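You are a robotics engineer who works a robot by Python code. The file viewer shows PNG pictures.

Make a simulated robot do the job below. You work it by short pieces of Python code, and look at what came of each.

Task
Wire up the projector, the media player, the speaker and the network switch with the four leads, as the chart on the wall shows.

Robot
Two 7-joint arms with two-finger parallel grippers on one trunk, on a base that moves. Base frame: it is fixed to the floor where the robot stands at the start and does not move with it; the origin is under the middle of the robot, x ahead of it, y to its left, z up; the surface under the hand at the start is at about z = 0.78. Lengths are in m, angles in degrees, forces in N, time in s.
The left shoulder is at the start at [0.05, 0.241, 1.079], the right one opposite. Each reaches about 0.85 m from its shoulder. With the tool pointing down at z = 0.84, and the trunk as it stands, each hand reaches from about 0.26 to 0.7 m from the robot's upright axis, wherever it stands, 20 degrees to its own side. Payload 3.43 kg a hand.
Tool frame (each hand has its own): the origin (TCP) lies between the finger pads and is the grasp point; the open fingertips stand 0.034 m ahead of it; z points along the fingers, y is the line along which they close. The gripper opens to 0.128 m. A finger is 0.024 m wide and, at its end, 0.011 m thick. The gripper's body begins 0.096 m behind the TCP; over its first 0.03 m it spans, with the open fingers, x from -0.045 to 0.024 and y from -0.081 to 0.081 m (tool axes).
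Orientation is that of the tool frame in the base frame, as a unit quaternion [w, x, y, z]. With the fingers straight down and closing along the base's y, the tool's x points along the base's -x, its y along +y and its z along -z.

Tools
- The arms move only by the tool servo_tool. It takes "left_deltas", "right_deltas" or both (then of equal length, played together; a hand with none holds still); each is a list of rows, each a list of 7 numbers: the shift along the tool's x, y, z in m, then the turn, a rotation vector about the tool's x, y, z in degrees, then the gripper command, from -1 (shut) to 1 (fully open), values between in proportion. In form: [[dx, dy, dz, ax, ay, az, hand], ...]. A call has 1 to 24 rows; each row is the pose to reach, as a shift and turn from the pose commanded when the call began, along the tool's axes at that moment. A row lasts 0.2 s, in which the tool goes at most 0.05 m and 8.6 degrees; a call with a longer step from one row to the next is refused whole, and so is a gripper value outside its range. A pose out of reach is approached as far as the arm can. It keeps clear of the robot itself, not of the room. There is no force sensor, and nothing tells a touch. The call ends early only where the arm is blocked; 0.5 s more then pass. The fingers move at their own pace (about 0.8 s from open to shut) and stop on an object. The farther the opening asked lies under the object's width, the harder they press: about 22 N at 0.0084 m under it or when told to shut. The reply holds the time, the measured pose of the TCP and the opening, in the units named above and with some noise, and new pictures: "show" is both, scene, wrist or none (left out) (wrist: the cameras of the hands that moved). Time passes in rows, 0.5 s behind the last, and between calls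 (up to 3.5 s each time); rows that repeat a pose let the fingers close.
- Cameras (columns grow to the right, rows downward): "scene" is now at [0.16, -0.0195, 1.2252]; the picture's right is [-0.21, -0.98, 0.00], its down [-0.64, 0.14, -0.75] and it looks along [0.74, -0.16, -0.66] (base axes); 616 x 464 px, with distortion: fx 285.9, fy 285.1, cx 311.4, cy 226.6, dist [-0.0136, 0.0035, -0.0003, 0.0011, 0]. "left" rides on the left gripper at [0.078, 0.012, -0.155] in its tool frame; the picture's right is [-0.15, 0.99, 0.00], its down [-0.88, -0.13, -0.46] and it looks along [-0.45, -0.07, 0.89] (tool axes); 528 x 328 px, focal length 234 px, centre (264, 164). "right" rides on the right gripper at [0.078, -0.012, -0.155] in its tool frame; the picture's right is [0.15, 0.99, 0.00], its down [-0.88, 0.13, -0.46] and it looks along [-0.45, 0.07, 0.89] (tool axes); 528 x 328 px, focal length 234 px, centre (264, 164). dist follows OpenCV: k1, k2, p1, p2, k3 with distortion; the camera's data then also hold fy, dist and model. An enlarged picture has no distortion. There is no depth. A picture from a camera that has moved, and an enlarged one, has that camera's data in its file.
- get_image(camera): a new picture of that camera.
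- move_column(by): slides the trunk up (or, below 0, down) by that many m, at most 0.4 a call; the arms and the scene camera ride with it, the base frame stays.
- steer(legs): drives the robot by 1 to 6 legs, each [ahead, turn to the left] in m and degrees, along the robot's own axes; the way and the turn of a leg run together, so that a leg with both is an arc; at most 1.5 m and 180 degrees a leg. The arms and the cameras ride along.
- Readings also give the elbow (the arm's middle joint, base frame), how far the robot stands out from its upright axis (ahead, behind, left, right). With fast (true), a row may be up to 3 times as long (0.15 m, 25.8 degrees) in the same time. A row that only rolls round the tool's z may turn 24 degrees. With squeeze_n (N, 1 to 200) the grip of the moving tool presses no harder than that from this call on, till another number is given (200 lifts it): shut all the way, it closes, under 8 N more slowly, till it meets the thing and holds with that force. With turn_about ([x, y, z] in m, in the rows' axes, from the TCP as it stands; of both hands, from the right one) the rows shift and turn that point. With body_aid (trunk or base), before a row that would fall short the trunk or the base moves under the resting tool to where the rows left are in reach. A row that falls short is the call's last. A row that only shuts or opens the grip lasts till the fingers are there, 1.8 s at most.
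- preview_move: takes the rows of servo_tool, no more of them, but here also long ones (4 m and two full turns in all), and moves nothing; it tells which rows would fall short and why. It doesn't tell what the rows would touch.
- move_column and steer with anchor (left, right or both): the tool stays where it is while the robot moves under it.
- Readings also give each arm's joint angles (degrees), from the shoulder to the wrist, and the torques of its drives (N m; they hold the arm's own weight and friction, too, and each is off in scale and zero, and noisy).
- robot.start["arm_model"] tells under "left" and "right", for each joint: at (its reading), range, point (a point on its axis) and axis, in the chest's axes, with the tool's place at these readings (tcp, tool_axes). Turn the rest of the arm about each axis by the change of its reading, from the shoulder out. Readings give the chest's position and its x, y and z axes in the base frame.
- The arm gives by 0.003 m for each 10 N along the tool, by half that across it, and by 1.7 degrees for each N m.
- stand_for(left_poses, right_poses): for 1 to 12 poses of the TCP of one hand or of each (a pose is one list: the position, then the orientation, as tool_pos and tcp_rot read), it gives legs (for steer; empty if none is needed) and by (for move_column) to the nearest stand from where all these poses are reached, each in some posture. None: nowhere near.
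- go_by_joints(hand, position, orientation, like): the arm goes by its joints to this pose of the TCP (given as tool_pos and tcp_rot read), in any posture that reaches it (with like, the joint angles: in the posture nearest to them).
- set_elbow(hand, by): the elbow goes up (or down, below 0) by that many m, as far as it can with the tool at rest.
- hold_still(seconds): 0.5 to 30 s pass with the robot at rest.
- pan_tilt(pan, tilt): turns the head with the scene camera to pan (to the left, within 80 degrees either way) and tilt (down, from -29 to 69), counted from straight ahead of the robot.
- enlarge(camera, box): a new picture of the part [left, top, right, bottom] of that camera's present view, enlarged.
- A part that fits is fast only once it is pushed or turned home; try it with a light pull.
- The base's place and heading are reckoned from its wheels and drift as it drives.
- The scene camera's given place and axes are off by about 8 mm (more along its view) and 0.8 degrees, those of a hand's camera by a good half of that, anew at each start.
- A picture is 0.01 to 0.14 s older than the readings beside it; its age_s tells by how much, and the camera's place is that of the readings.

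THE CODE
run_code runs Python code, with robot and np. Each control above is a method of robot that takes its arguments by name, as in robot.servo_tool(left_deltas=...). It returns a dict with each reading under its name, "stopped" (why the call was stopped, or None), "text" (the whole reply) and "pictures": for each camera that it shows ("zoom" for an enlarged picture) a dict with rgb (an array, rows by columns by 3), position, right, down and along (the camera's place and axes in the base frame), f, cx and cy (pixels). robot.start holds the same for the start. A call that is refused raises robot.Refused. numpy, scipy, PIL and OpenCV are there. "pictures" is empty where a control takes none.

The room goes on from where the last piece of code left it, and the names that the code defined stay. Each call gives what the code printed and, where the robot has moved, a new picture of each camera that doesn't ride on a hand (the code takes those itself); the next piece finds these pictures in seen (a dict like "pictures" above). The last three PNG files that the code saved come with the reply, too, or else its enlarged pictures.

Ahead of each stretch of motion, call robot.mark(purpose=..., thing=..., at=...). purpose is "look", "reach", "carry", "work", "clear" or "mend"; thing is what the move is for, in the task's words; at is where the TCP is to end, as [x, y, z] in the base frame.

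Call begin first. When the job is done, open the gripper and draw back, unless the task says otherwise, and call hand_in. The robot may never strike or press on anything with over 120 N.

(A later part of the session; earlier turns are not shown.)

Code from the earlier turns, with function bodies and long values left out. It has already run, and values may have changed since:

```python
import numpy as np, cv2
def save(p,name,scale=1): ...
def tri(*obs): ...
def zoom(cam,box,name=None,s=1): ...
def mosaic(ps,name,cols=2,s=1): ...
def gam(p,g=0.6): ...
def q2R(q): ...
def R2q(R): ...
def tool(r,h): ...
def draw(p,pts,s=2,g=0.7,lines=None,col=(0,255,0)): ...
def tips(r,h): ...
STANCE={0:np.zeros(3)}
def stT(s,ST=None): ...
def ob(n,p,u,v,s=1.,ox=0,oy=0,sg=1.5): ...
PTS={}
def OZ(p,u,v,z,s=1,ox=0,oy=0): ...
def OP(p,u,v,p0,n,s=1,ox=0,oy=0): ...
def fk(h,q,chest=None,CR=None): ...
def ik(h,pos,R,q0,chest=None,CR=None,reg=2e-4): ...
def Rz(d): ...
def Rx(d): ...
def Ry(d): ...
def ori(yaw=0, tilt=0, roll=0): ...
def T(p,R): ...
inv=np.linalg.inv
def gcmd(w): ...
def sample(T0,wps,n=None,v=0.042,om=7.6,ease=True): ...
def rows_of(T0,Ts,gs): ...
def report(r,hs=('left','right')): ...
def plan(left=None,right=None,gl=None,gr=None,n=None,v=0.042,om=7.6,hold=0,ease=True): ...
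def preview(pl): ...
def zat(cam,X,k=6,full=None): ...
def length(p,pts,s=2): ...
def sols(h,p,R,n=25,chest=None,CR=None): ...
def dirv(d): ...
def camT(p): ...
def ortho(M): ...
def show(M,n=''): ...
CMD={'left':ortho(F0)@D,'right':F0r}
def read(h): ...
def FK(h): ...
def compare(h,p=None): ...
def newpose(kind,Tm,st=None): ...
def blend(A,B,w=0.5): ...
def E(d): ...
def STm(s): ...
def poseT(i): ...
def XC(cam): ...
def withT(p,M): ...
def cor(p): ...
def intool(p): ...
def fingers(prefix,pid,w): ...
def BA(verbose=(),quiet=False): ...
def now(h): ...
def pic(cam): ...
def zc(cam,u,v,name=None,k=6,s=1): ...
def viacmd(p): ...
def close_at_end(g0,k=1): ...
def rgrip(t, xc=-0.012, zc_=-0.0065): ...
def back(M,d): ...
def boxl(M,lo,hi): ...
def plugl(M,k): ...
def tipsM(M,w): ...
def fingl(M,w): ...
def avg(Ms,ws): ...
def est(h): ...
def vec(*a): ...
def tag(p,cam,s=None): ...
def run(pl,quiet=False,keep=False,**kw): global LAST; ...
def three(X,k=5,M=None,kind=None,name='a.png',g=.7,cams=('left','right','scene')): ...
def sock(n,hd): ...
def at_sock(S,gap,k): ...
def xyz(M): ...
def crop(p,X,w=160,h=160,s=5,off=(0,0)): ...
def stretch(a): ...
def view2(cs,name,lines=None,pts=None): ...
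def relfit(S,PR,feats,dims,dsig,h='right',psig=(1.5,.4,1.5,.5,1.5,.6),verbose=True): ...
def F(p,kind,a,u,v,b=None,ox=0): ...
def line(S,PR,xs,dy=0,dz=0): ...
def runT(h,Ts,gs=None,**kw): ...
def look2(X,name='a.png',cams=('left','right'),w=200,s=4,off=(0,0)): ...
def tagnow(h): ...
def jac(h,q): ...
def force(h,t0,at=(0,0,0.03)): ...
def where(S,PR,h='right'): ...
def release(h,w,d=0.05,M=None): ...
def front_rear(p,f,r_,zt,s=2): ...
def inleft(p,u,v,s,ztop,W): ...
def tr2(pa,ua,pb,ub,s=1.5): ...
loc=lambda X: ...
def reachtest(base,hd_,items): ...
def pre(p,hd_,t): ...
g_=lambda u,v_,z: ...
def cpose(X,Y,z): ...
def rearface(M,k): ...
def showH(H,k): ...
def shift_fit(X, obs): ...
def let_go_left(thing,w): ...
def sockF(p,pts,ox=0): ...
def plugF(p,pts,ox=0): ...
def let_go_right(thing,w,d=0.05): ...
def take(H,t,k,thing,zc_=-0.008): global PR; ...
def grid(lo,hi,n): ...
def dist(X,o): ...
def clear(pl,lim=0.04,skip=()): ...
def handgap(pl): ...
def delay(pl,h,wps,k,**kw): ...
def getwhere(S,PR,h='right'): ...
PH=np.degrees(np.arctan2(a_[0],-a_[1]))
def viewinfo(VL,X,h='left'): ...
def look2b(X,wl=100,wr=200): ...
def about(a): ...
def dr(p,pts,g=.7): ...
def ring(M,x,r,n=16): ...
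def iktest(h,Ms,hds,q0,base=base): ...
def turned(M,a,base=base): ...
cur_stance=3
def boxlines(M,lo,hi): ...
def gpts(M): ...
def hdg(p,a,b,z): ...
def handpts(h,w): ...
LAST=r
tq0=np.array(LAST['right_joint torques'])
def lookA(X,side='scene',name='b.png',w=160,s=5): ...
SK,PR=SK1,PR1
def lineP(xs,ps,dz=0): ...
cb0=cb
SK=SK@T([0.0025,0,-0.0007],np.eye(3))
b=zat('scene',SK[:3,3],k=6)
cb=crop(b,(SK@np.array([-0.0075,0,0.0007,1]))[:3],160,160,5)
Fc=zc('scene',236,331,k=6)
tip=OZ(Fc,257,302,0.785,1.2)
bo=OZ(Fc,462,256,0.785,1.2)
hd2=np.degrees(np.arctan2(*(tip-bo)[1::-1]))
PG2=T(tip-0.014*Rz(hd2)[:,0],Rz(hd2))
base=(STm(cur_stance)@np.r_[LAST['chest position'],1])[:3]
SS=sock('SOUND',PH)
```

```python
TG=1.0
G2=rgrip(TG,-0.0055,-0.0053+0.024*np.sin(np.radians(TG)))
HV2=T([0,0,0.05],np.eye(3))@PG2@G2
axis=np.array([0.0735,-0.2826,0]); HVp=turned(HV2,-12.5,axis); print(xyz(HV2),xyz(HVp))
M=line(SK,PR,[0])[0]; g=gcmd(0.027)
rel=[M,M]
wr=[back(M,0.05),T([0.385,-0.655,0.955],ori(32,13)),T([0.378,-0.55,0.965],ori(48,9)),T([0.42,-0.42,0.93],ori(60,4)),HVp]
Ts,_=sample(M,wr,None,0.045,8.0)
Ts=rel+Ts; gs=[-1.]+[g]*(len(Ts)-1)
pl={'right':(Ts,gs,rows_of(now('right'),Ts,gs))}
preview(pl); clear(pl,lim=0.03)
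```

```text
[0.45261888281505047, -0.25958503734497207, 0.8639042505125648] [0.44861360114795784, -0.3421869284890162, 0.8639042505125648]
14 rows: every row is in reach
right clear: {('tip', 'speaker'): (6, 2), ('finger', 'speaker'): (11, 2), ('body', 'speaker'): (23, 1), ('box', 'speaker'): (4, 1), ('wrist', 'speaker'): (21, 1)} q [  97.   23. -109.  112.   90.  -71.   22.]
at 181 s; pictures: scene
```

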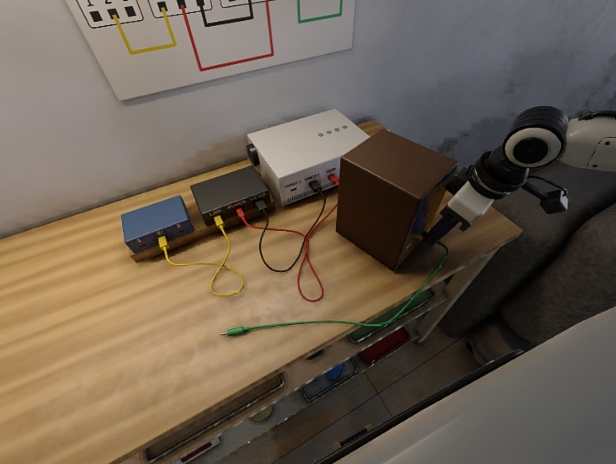

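```python
robot.mark(purpose='clear',thing='green lead, first plug',at=xyz(back(M,0.05)))
k=4
runT('right',Ts[:k],gs[:k],keep=True,quiet=True) if False else None
robot.mark(purpose='clear',thing='green lead, first plug',at=xyz(Ts[3]))
runT('right',Ts[:4],gs[:4],keep=True,quiet=True)
robot.mark(purpose='reach',thing='green lead, second plug',at=xyz(PG2@G2))
runT('right',Ts[4:],gs[4:])
r=robot.steer(legs=[[0,12.5]]); LAST=r; print(r['stopped'],r['robot x, y, heading'])
cur_stance=4; STANCE[4]=STANCE[3].copy()
for h in ('left','right'): CMD[h]=avg([FK(h),read(h)],[.75,.25])
S7=pic('scene'); R8=pic('right'); L13=pic('left')
save(gam(S7,.7),'s.png',2); mosaic([gam(L13,.8),gam(R8,.7)],'w.png',cols=2,s=1.5)
```

```text
t 182.9 rows 4 stopped None
  right [0.4197, -0.6905, 0.9211] w 0.0264 q [114.6, 97.4, -114.1, 125.9, 86.4, -79.1, 5.3] tq [5.05, -4.65, 7.01, 0.59, 0.01, 0.14, -0.01]
t 185.5 rows 10 stopped None
  right [0.4451, -0.3483, 0.8617] w 0.0264 q [100.6, 22.1, -112.9, 111.2, 92.3, -68.2, 21.0] tq [13.82, 0.42, 7.36, 0.31, -0.12, -0.06, 0.03]
  read-cmd(tool) [-0.713 -2.146  2.217] [ 0.1459  0.1392 -0.085 ]
  fk-cmd(tool)   [-1.6654 -2.9103  1.0546] [0.0576 0.1474 0.0454]
None [0.067, -0.2853, 12.7]
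at 187 s; pictures: scene, s.png, w.png
```

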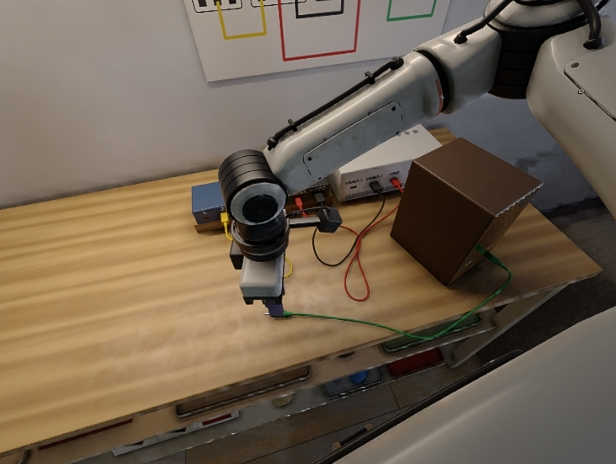

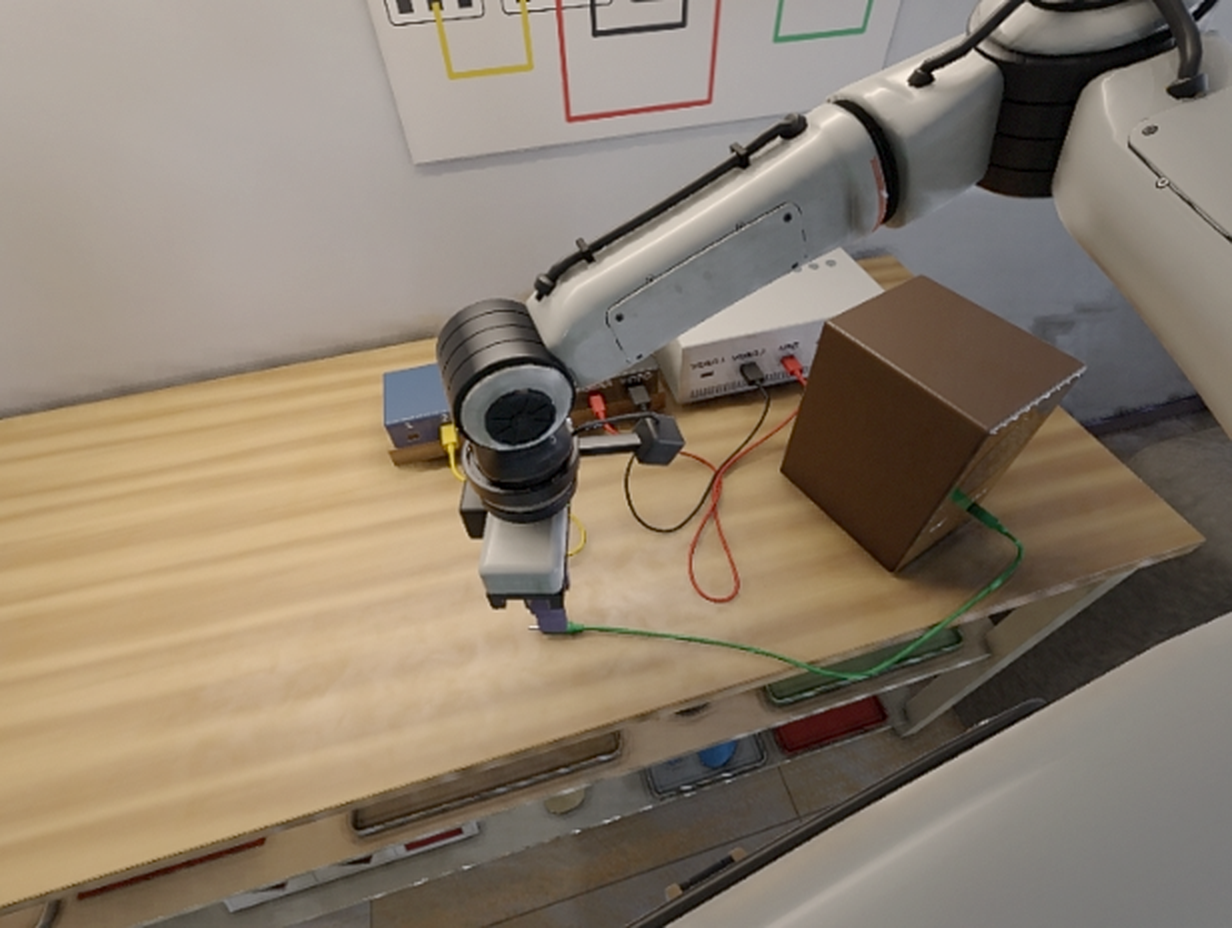

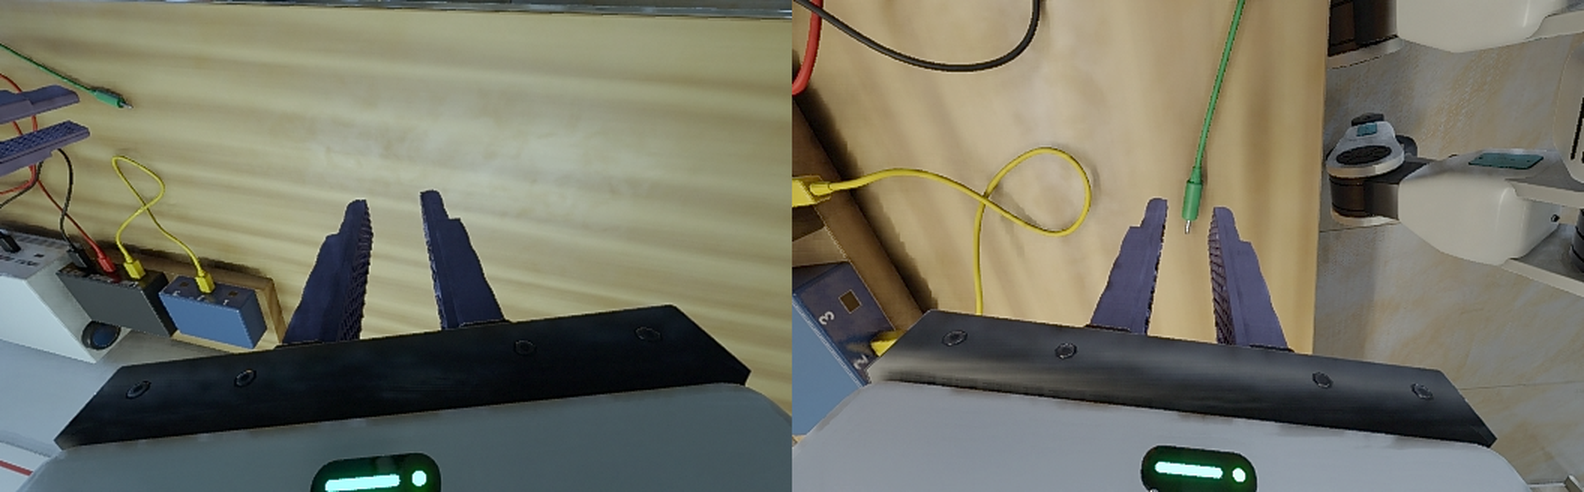

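```python
Xp=(PG2@np.array([-0.012,0,0,1]))[:3]
R8z=zat('right',Xp,k=5,full=R8); L13z=zat('left',Xp+[0,0,0.025],k=5,full=L13)
Sv=zat('scene',PTS['V1'],k=6,full=S7); Ss=zat('scene',PTS['sw1'],k=6,full=S7); Sm=zat('scene',PTS['MIC'],k=6,full=S7); Rs=zat('right',PTS['sw3'],k=6,full=R8); Ls=zat('left',PTS['sw2'],k=6,full=L13)
Mr=poseT(R8z['pid']); w=0.0264
tt=[(Mr@np.r_[x,y*(w/2+.0009),0.034,1])[:3] for y in (-1,1) for x in (0.012,-0.012)]
mosaic([draw(cor(R8z),gpts(PG2)+tt,2,.8,col=(255,0,0)),draw(cor(L13z),gpts(PG2)+tt,2,.8,col=(255,0,0))],'a.png',cols=1)
K=[PTS[n] for n in ('V1','sw1','sw3','MIC')]
mosaic([draw(cor(p),K,1,.6,col=(0,255,0)) for p in (Sv,Ss,Sm)],'b.png',cols=3); mosaic([draw(cor(p),K,1,.6) for p in (Rs,Ls)],'c.png',cols=2,s=1.5)
```

```text
at 187 s; pictures: a.png, b.png, c.png
```

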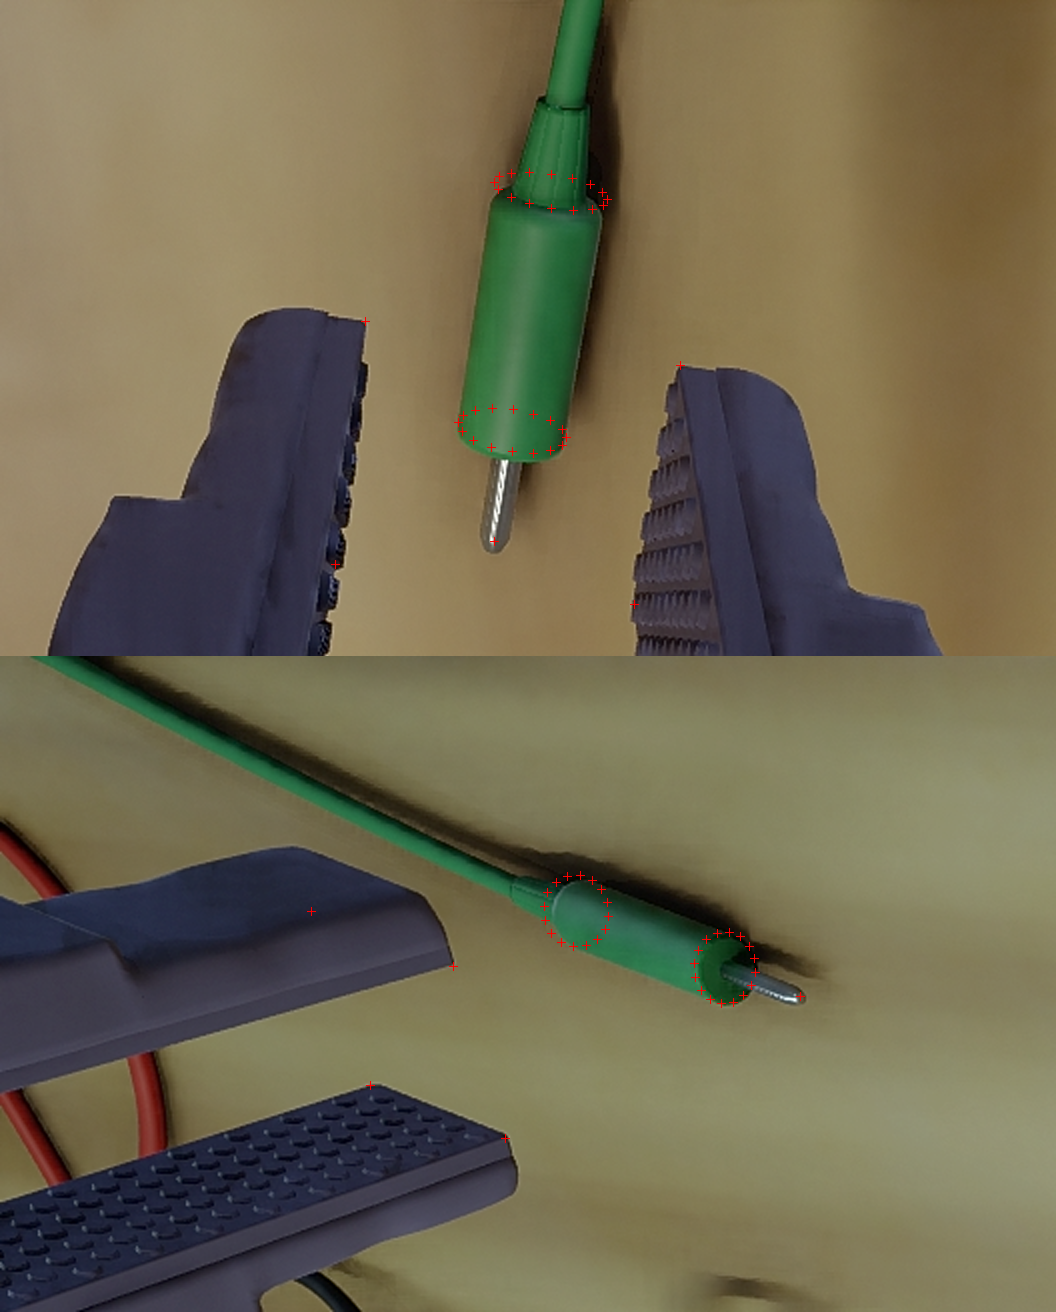

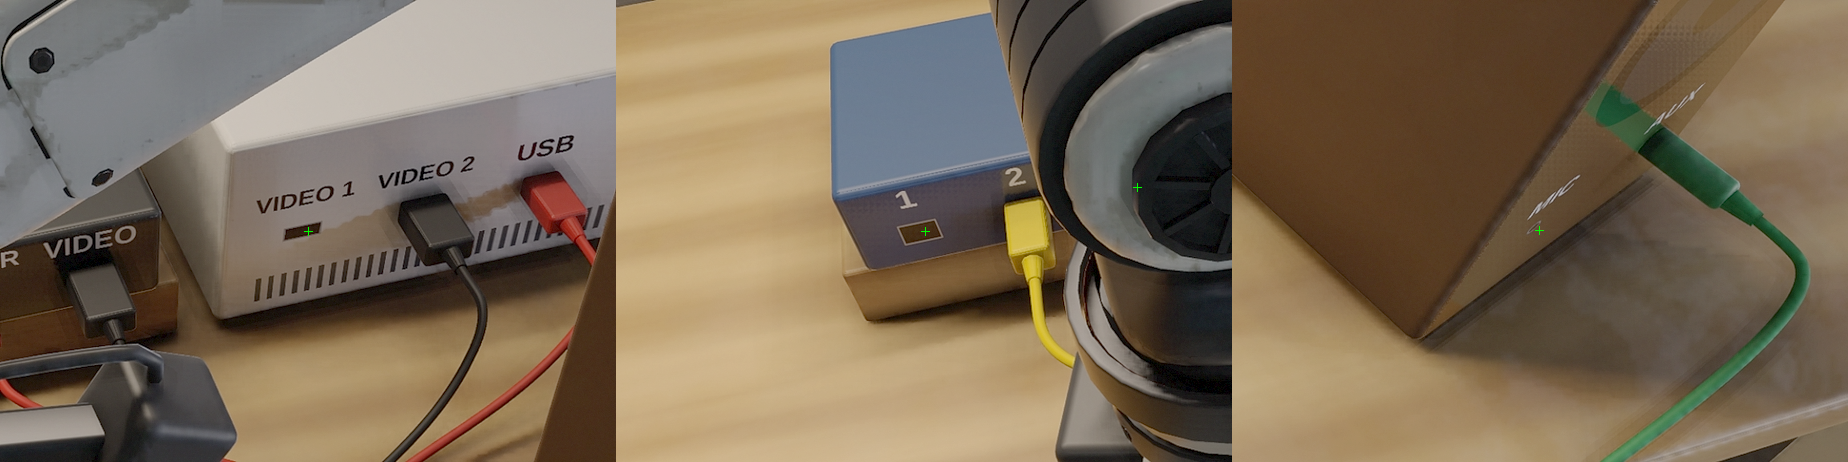

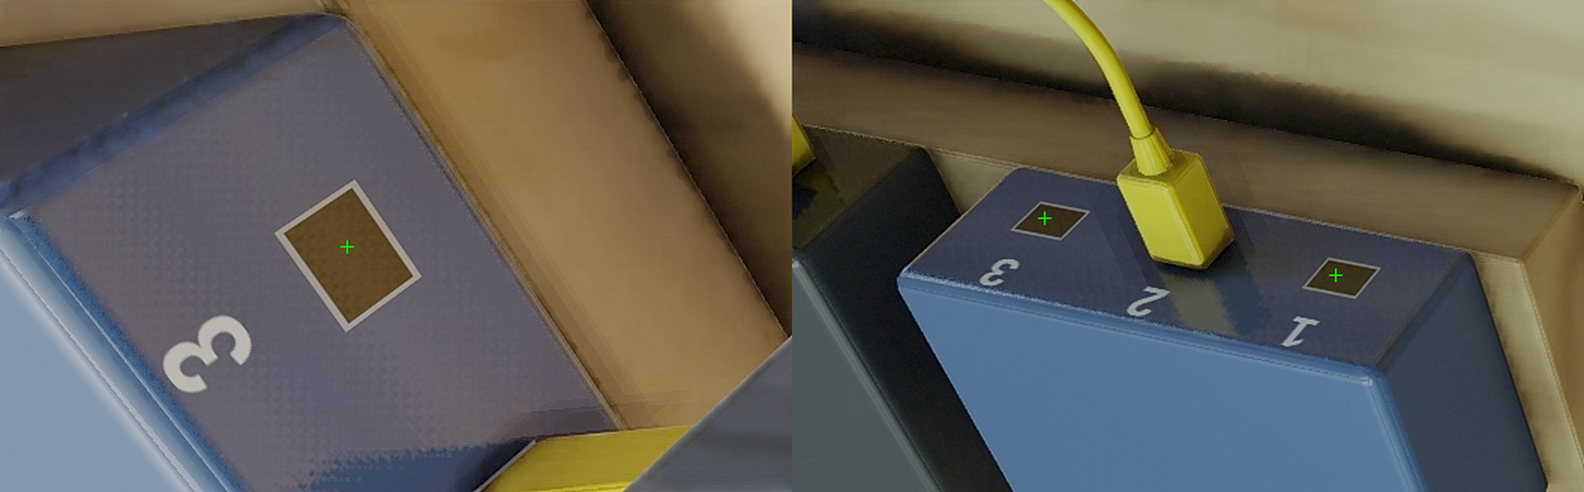

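```python
ob('V1',Sv,302.5,231); ob('sw1',Ss,920,232,1,ox=616); ob('MIC',Sm,1534.5,228.5,1,ox=1232)
ob('sw3',Rs,349,255.5,1.5); ob('sw3',Ls,1050.5,220.5,1.5,ox=792); ob('sw1',Ls,1342,278,1.5,ox=792)
BA(('SOUND',))
cR=cor(R8z); cL=cor(L13z)
tip,e1=tri((cR,494/2,542/2),(cL,798/2,(996-656)/2)); bo,e2=tri((cR,564/2,101/2),(cL,517/2,(888-656)/2)); print(tip,e1,bo,e2)
za=0.785
tip=OZ(R8z,493,552,za,2); bo=OZ(R8z,564,101,za,2); hd2=np.degrees(np.arctan2(*(tip-bo)[1::-1])); print(tip,bo,hd2,np.linalg.norm(tip-bo))
Dm=now('right')@inv(poseT(R8z['pid'])); print((inv(now('right'))@poseT(R8z['pid']))[:3,3])
PG2=Dm@T(tip-0.014*Rz(hd2)[:,0],Rz(hd2))
GR=PG2@G2; print(xyz(GR),(inv(now('right'))@GR)[:3,3])
```

```text
scene [-6.2737 -1.9242 -4.4586] [ 0.3772 -1.2783  0.2855]
left [-1.4405  2.1453 -1.8755] [-0.1566  0.2941 -0.161 ]
right [ 2.4411 -0.0927 -8.8125] [ 0.1759 -0.6093 -0.0405]
st 1 [ 0.0058  0.007  -0.0017]
st 2 [0.0041 0.0082 0.0073]
st 3 [ 0.0068  0.0073 -0.0031]
st 4 [ 0.007  0.007 -0.005]
[ 0.4587 -0.2294  0.7854] [4.865053875767377e-05, 4.8650538757529925e-05] [ 0.4479 -0.2795  0.7859] [0.00039248589509114084, 0.0003924858950912126]
[ 0.459 -0.228  0.785] [ 0.4483 -0.2791  0.785 ] 78.20065158482147 0.05224852522453541
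[-0.0001  0.0001  0.    ]
[0.45250530326491506, -0.25950595176358804, 0.8139200332910437] [0.0025 0.0026 0.0488]
at 187 s; pictures: none, as the robot has not moved
```

```python
g0=gcmd(0.027)
runT('right',[blend(now('right'),GR,0.45),T([0,0,0.006],np.eye(3))@GR,GR,GR],[g0,g0,g0,-1.],keep=True)
PR=inv(now('right'))@PG2
R9z=zat('right',(PG2@np.array([-0.012,0,0,1]))[:3],k=5); L14z=zat('left',Xp+[0,0,0.005],k=6,full=L13)
mosaic([draw(intool(R9z),gpts(PR),2,.8,col=(255,0,0)),draw(cor(L14z),gpts(PG2)+tipsM(now('right'),0.0116),2,.8,col=(255,0,0))],'a.png',cols=1)
```

```text
t 188.4 rows 4 stopped None
  right [0.4475, -0.2646, 0.8141] w 0.0109 q [95.1, 20.9, -116.2, 109.5, 85.9, -64.7, 22.6] tq [13.92, 0.29, 6.98, 0.45, -0.07, -0.22, -0.07]
  read-cmd(tool) [ 0.1595 -0.7197 -0.1827] [ 0.0605  0.0155 -0.0786]
  fk-cmd(tool)   [ 0.5959 -0.0647 -0.9904] [ 0.0321  0.173  -0.027 ]
at 188 s; pictures: scene, a.png
```

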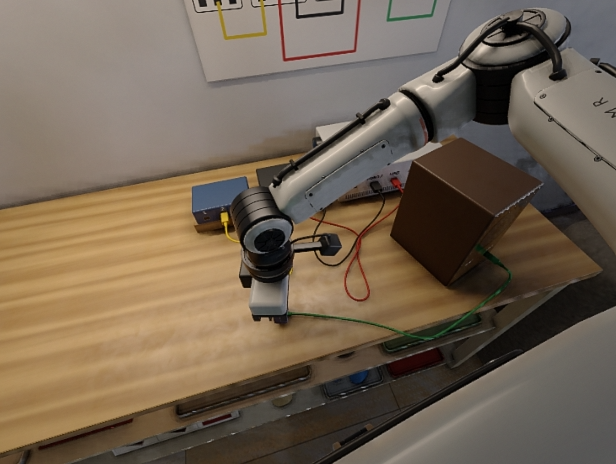

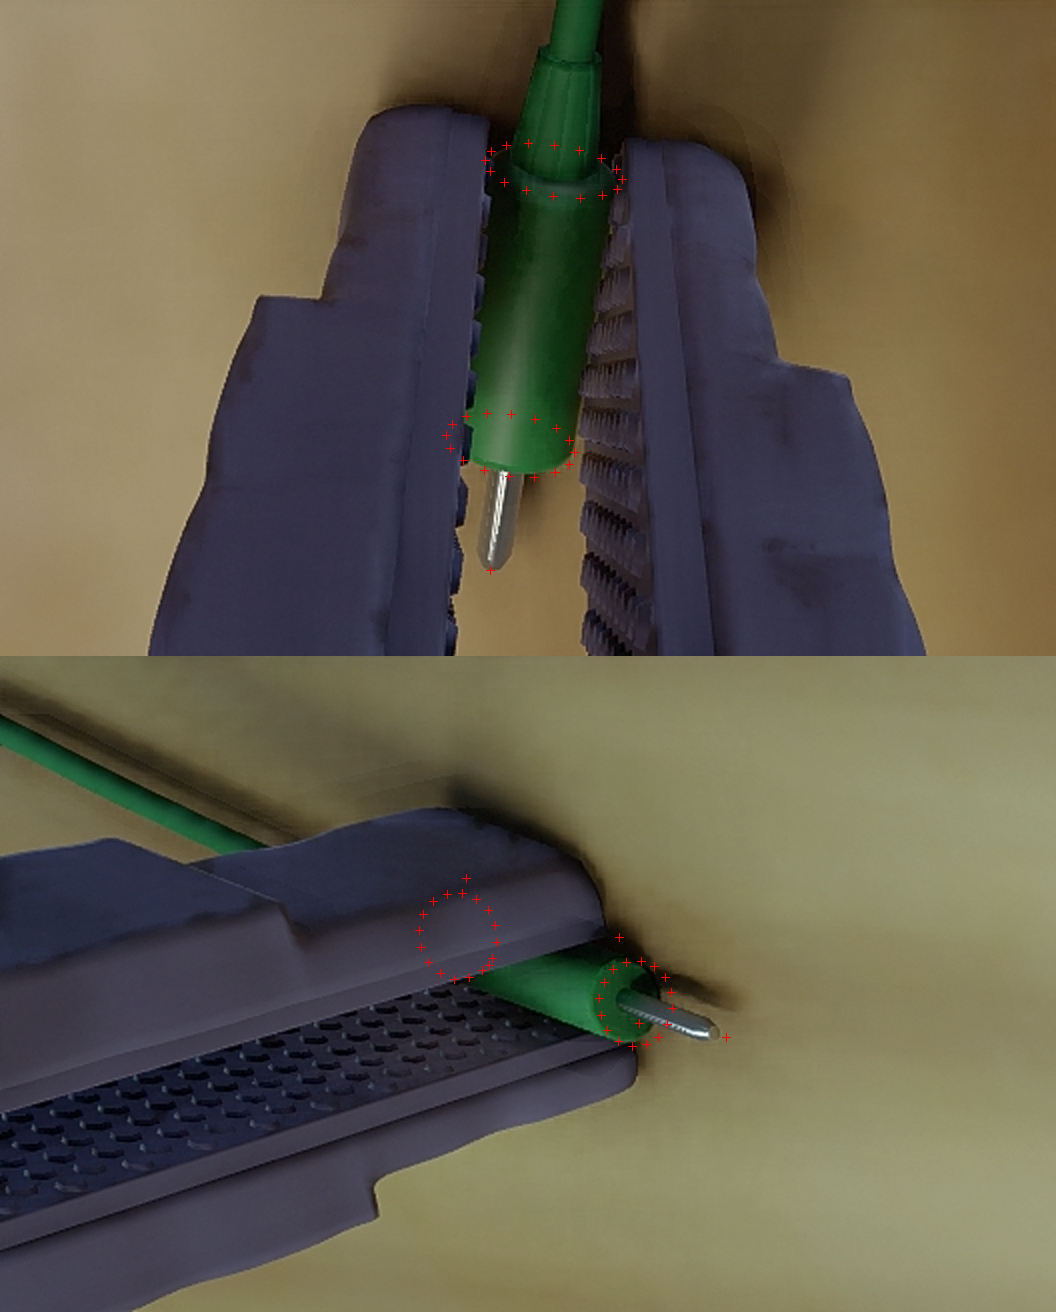

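```python
PR=PR@T([-0.0003,0,-0.0006],np.eye(3))
SK=sock('SOUND',PH)
PRE=at_sock(SK,0.009,'G')@inv(PR); print(xyz(PRE))
wa=[T([0,-0.005,0.04],np.eye(3))@now('right'),T([0.43,-0.33,0.95],ori(68,3)),T([0.40,-0.46,1.03],ori(50,7)),T([0.40,-0.60,1.05],ori(28,9)),T([0.435,-0.74,1.04],ori(10,7)),T([0.53,-0.80,0.99],ori(2,3))]
VL=T([0.645,-0.26,0.935],ori(0,14,-57)@Rz(-25)); viewinfo(VL,PTS['SOUND'])
pl=plan(right=wa,left=[T([0.52,0.0,0.98],ori(8,10,-35)),VL],gr=-1.,gl=gcmd(0.03),v=0.044)
delay(pl,'left',[T([0.52,0.0,0.98],ori(8,10,-35)),VL],5)
preview(pl); clear(pl,lim=0.045); handgap(pl)
cam=(VL@XC('left'))[:3,3]; seg=np.linspace(cam,(SK@np.array([-0.025,0,0,1]))[:3],60); print('sight to speaker',dist(seg,'speaker').min())
```

```text
[0.6860463847455047, -0.690446699819151, 0.8567305360004354]
cam [ 0.5347 -0.1594  1.0279] dist 0.60 az 70 el 20 ray at tips [ 0.078 -0.033  0.034] px [205.  52.]
18 rows: every row is in reach
left clear: {} q [  62.   13.  -60.   68.  -82.   57. -125.]
right clear: {('tip', 'speaker'): (25, 11), ('tip', 'table'): (11, 1), ('finger', 'speaker'): (45, 16), ('finger', 'table'): (37, 1)} q [ 107.   96.  -93.   91.   88. -101.    4.]
hand gap [307, 317, 337, 364, 393, 416, 435, 457, 474, 487, 501, 515, 525, 533, 532, 513, 485, 469]
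sight to speaker 0.05318477918211849
at 188 s; pictures: scene
```

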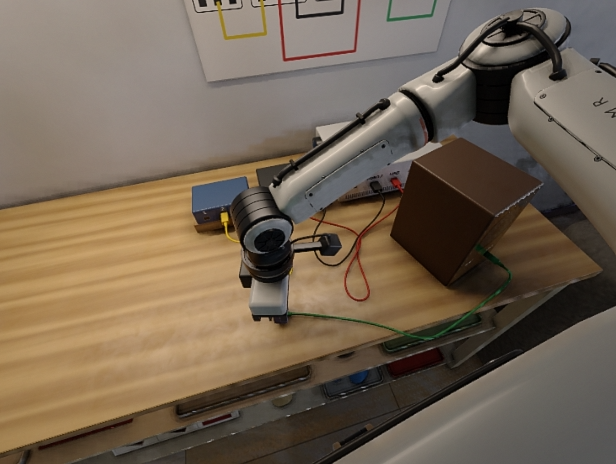

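```python
VL=T([0.65,-0.30,0.94],ori(0,7,-57)@Rz(-25)); viewinfo(VL,PTS['SOUND'])
wl=[T([0.52,0.0,0.98],ori(8,8,-35)),VL]
pl=plan(right=wa,left=wl,gr=-1.,gl=gcmd(0.03),v=0.044)
delay(pl,'left',wl,4)
r=robot.preview_move(**{h+'_deltas':x[2] for h,x in pl.items()}); print(r['text']); clear(pl,lim=0.045); handgap(pl)
assert 'every row is in reach' in r['text']
robot.mark(purpose='carry',thing='green lead, second plug to projector SOUND',at=xyz(PRE))
run(pl)
S8=pic('scene'); R10=pic('right'); L15=pic('left')
save(gam(S8,.7),'s.png',2); mosaic([gam(L15,.8),gam(R10,.7)],'w.png',cols=2,s=1.5)
```

```text
cam [ 0.557  -0.189   1.0397] dist 0.57 az 71 el 22 ray at tips [ 0.058 -0.034  0.034] px [210.  80.]
every row is in reach
left clear: {} q [  66.    3.  -60.   54.  -78.   64. -131.]
right clear: {('tip', 'speaker'): (25, 11), ('tip', 'table'): (11, 1), ('finger', 'speaker'): (45, 16), ('finger', 'table'): (37, 1)} q [ 107.   96.  -93.   91.   88. -101.    4.]
hand gap [307, 317, 337, 364, 384, 400, 420, 435, 447, 460, 474, 487, 497, 502, 500, 479, 448, 431]
t 192.5 rows 18 stopped None
  left [0.643, -0.3043, 0.9374] w 0.0298 q [66.1, 3.5, -59.4, 53.8, -78.2, 63.7, -131.2] tq [17.41, -0.54, 6.38, 3.78, 0.7, -0.58, 0.0]
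  read-cmd(tool) [0.7657 2.4672 1.6294] [ 0.067  -0.0162  0.0575]
  fk-cmd(tool)   [0.1985 1.3263 0.2382] [-0.0091 -0.0081  0.1122]
  right [0.526, -0.8033, 0.988] w 0.0109 q [90.2, 96.6, -78.2, 90.7, 89.8, -98.8, 4.1] tq [5.13, 0.3, 7.56, 0.75, -0.13, -0.01, -0.01]
  read-cmd(tool) [1.09   1.1358 1.9456] [ 0.1694 -0.2072 -0.3549]
  fk-cmd(tool)   [-0.7648  0.3177  0.3204] [ 0.0803 -0.2174 -0.3053]
at 193 s; pictures: scene, s.png, w.png
```

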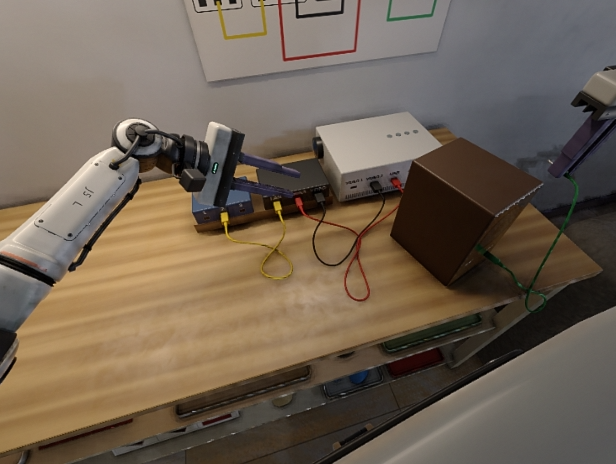

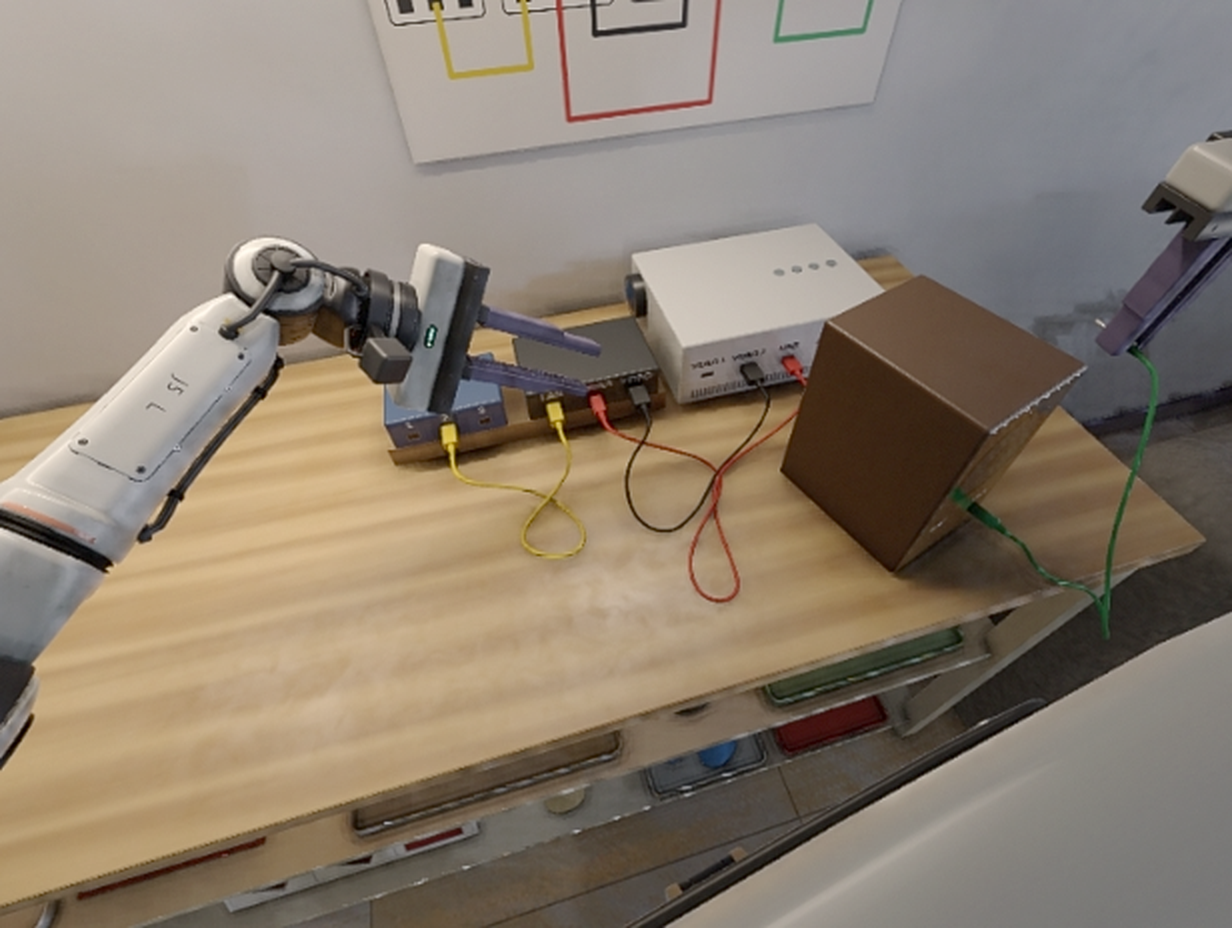

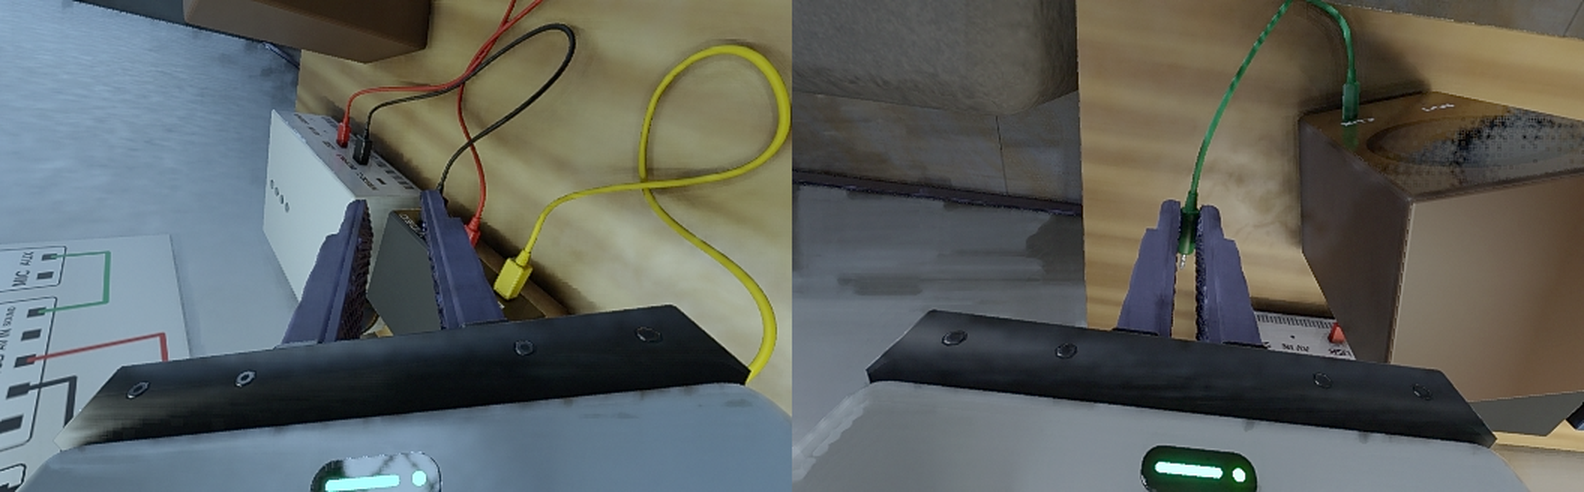

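```python
Sl=zc('scene',535,292,k=5); Rl=zc('right',335,20,k=4); R10z=zc('right',263,150,k=5)
save(gam(Sl,.6),'a.png',2); save(gam(Rl,.6),'b.png',1.5); save(draw(intool(R10z),gpts(PR),2,.8,col=(255,0,0)),'c.png')
```

```text
at 193 s; pictures: a.png, b.png, c.png
```

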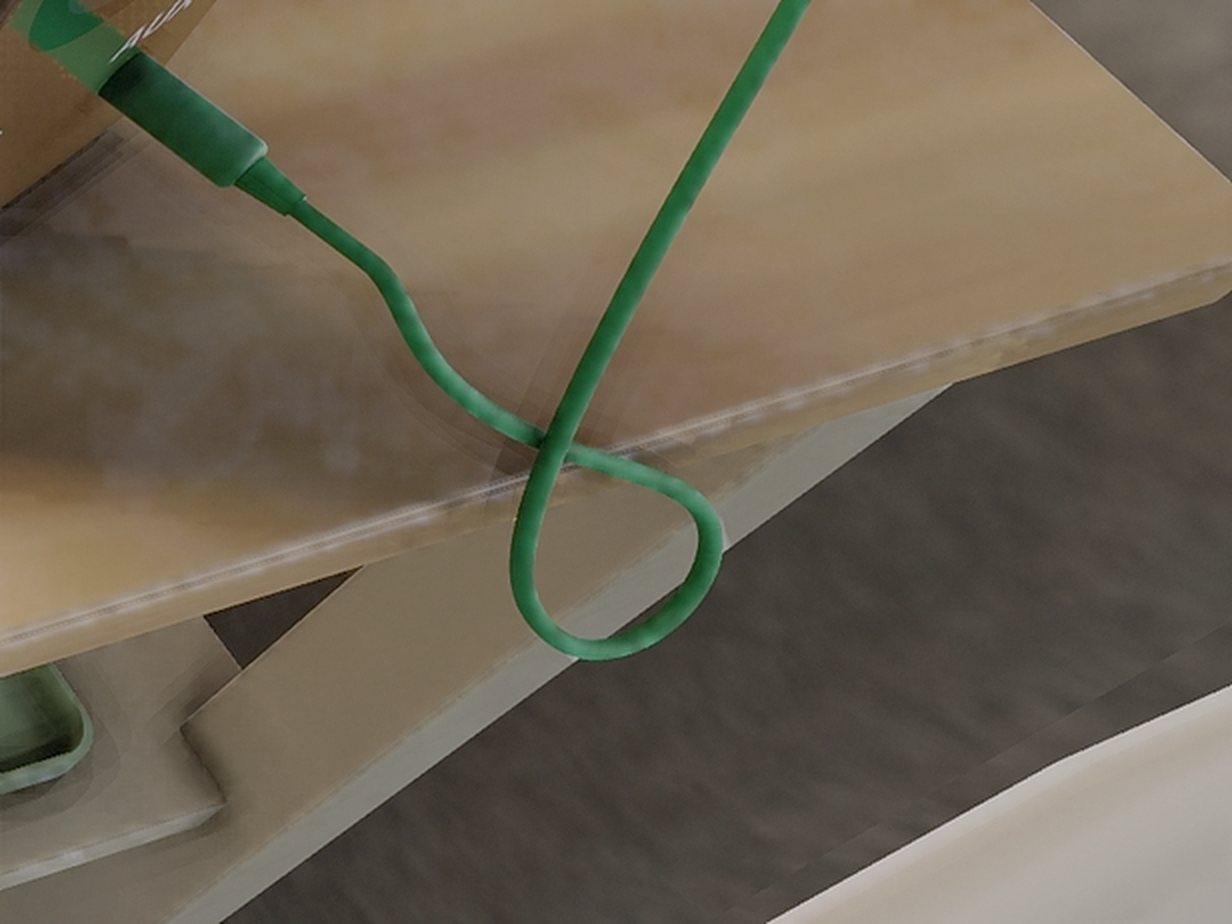

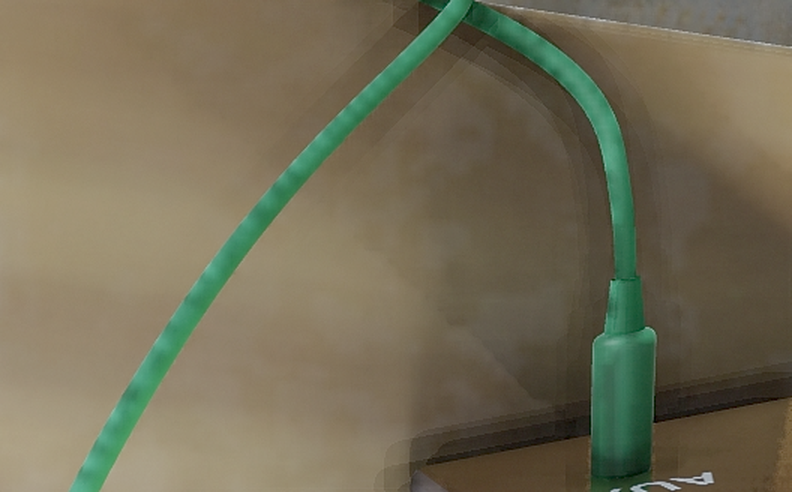

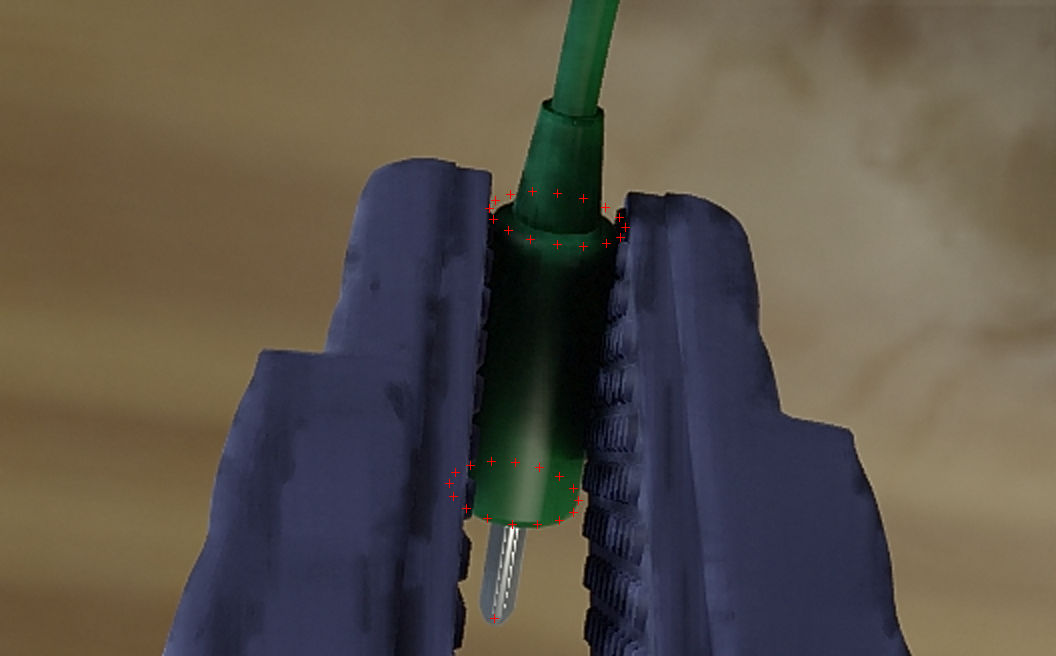

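```python
wb=[T([0.61,-0.79,0.93],ori(3,2)),at_sock(SK,0.02,'G')@T([0,-0.045,0.015],np.eye(3))@inv(PR),at_sock(SK,0.013,'G')@T([0,-0.008,0.002],np.eye(3))@inv(PR),PRE]
pl=plan(right=wb,gr=-1.,v=0.03)
r=robot.preview_move(**{h+'_deltas':x[2] for h,x in pl.items()}); print(r['text']); clear(pl,lim=0.045)
assert 'every row is in reach' in r['text']
run(pl,keep=True)
S9=pic('scene'); R11=pic('right'); L16=pic('left')
save(gam(S9,.7),'s.png',2); mosaic([gam(L16,.8),gam(R11,.7)],'w.png',cols=2,s=1.5)
Xs=(SK@np.array([-0.01,0,0,1]))[:3]
R11z=zat('right',Xs,k=6,full=R11); L16z=zat('left',Xs,k=6,full=L16)
cr=crop(R11z,Xs,200,200,4); cl=crop(L16z,Xs+[-0.012,0,0],160,160,5)
mosaic([stretch(gam(cr,.7)),stretch(gam(cl,.7))],'b.png',cols=2)
```

```text
every row is in reach
right clear: {('tip', 'proj'): (28, 10), ('tip', 'table'): (44, 10), ('finger', 'speaker'): (42, 10), ('finger', 'proj'): (28, 10), ('body', 'speaker'): (19, 9), ('wrist', 'speaker'): (28, 10), ('cam', 'speaker'): (31, 10)} q [ 79.  62. -86.  61.  88. -82.   8.]
t 195.6 rows 10 stopped None
  right [0.6825, -0.6947, 0.857] w 0.0109 q [76.6, 61.7, -82.2, 61.0, 86.3, -82.5, 8.1] tq [13.08, 2.7, 7.05, 0.41, 0.01, 0.02, -0.1]
  read-cmd(tool) [ 0.0657 -0.6355 -0.2707] [0.0343 0.0834 0.2944]
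  fk-cmd(tool)   [-0.4363  0.2101 -0.4974] [-0.0028  0.0712  0.3359]
at 196 s; pictures: scene, s.png, w.png, b.png
```

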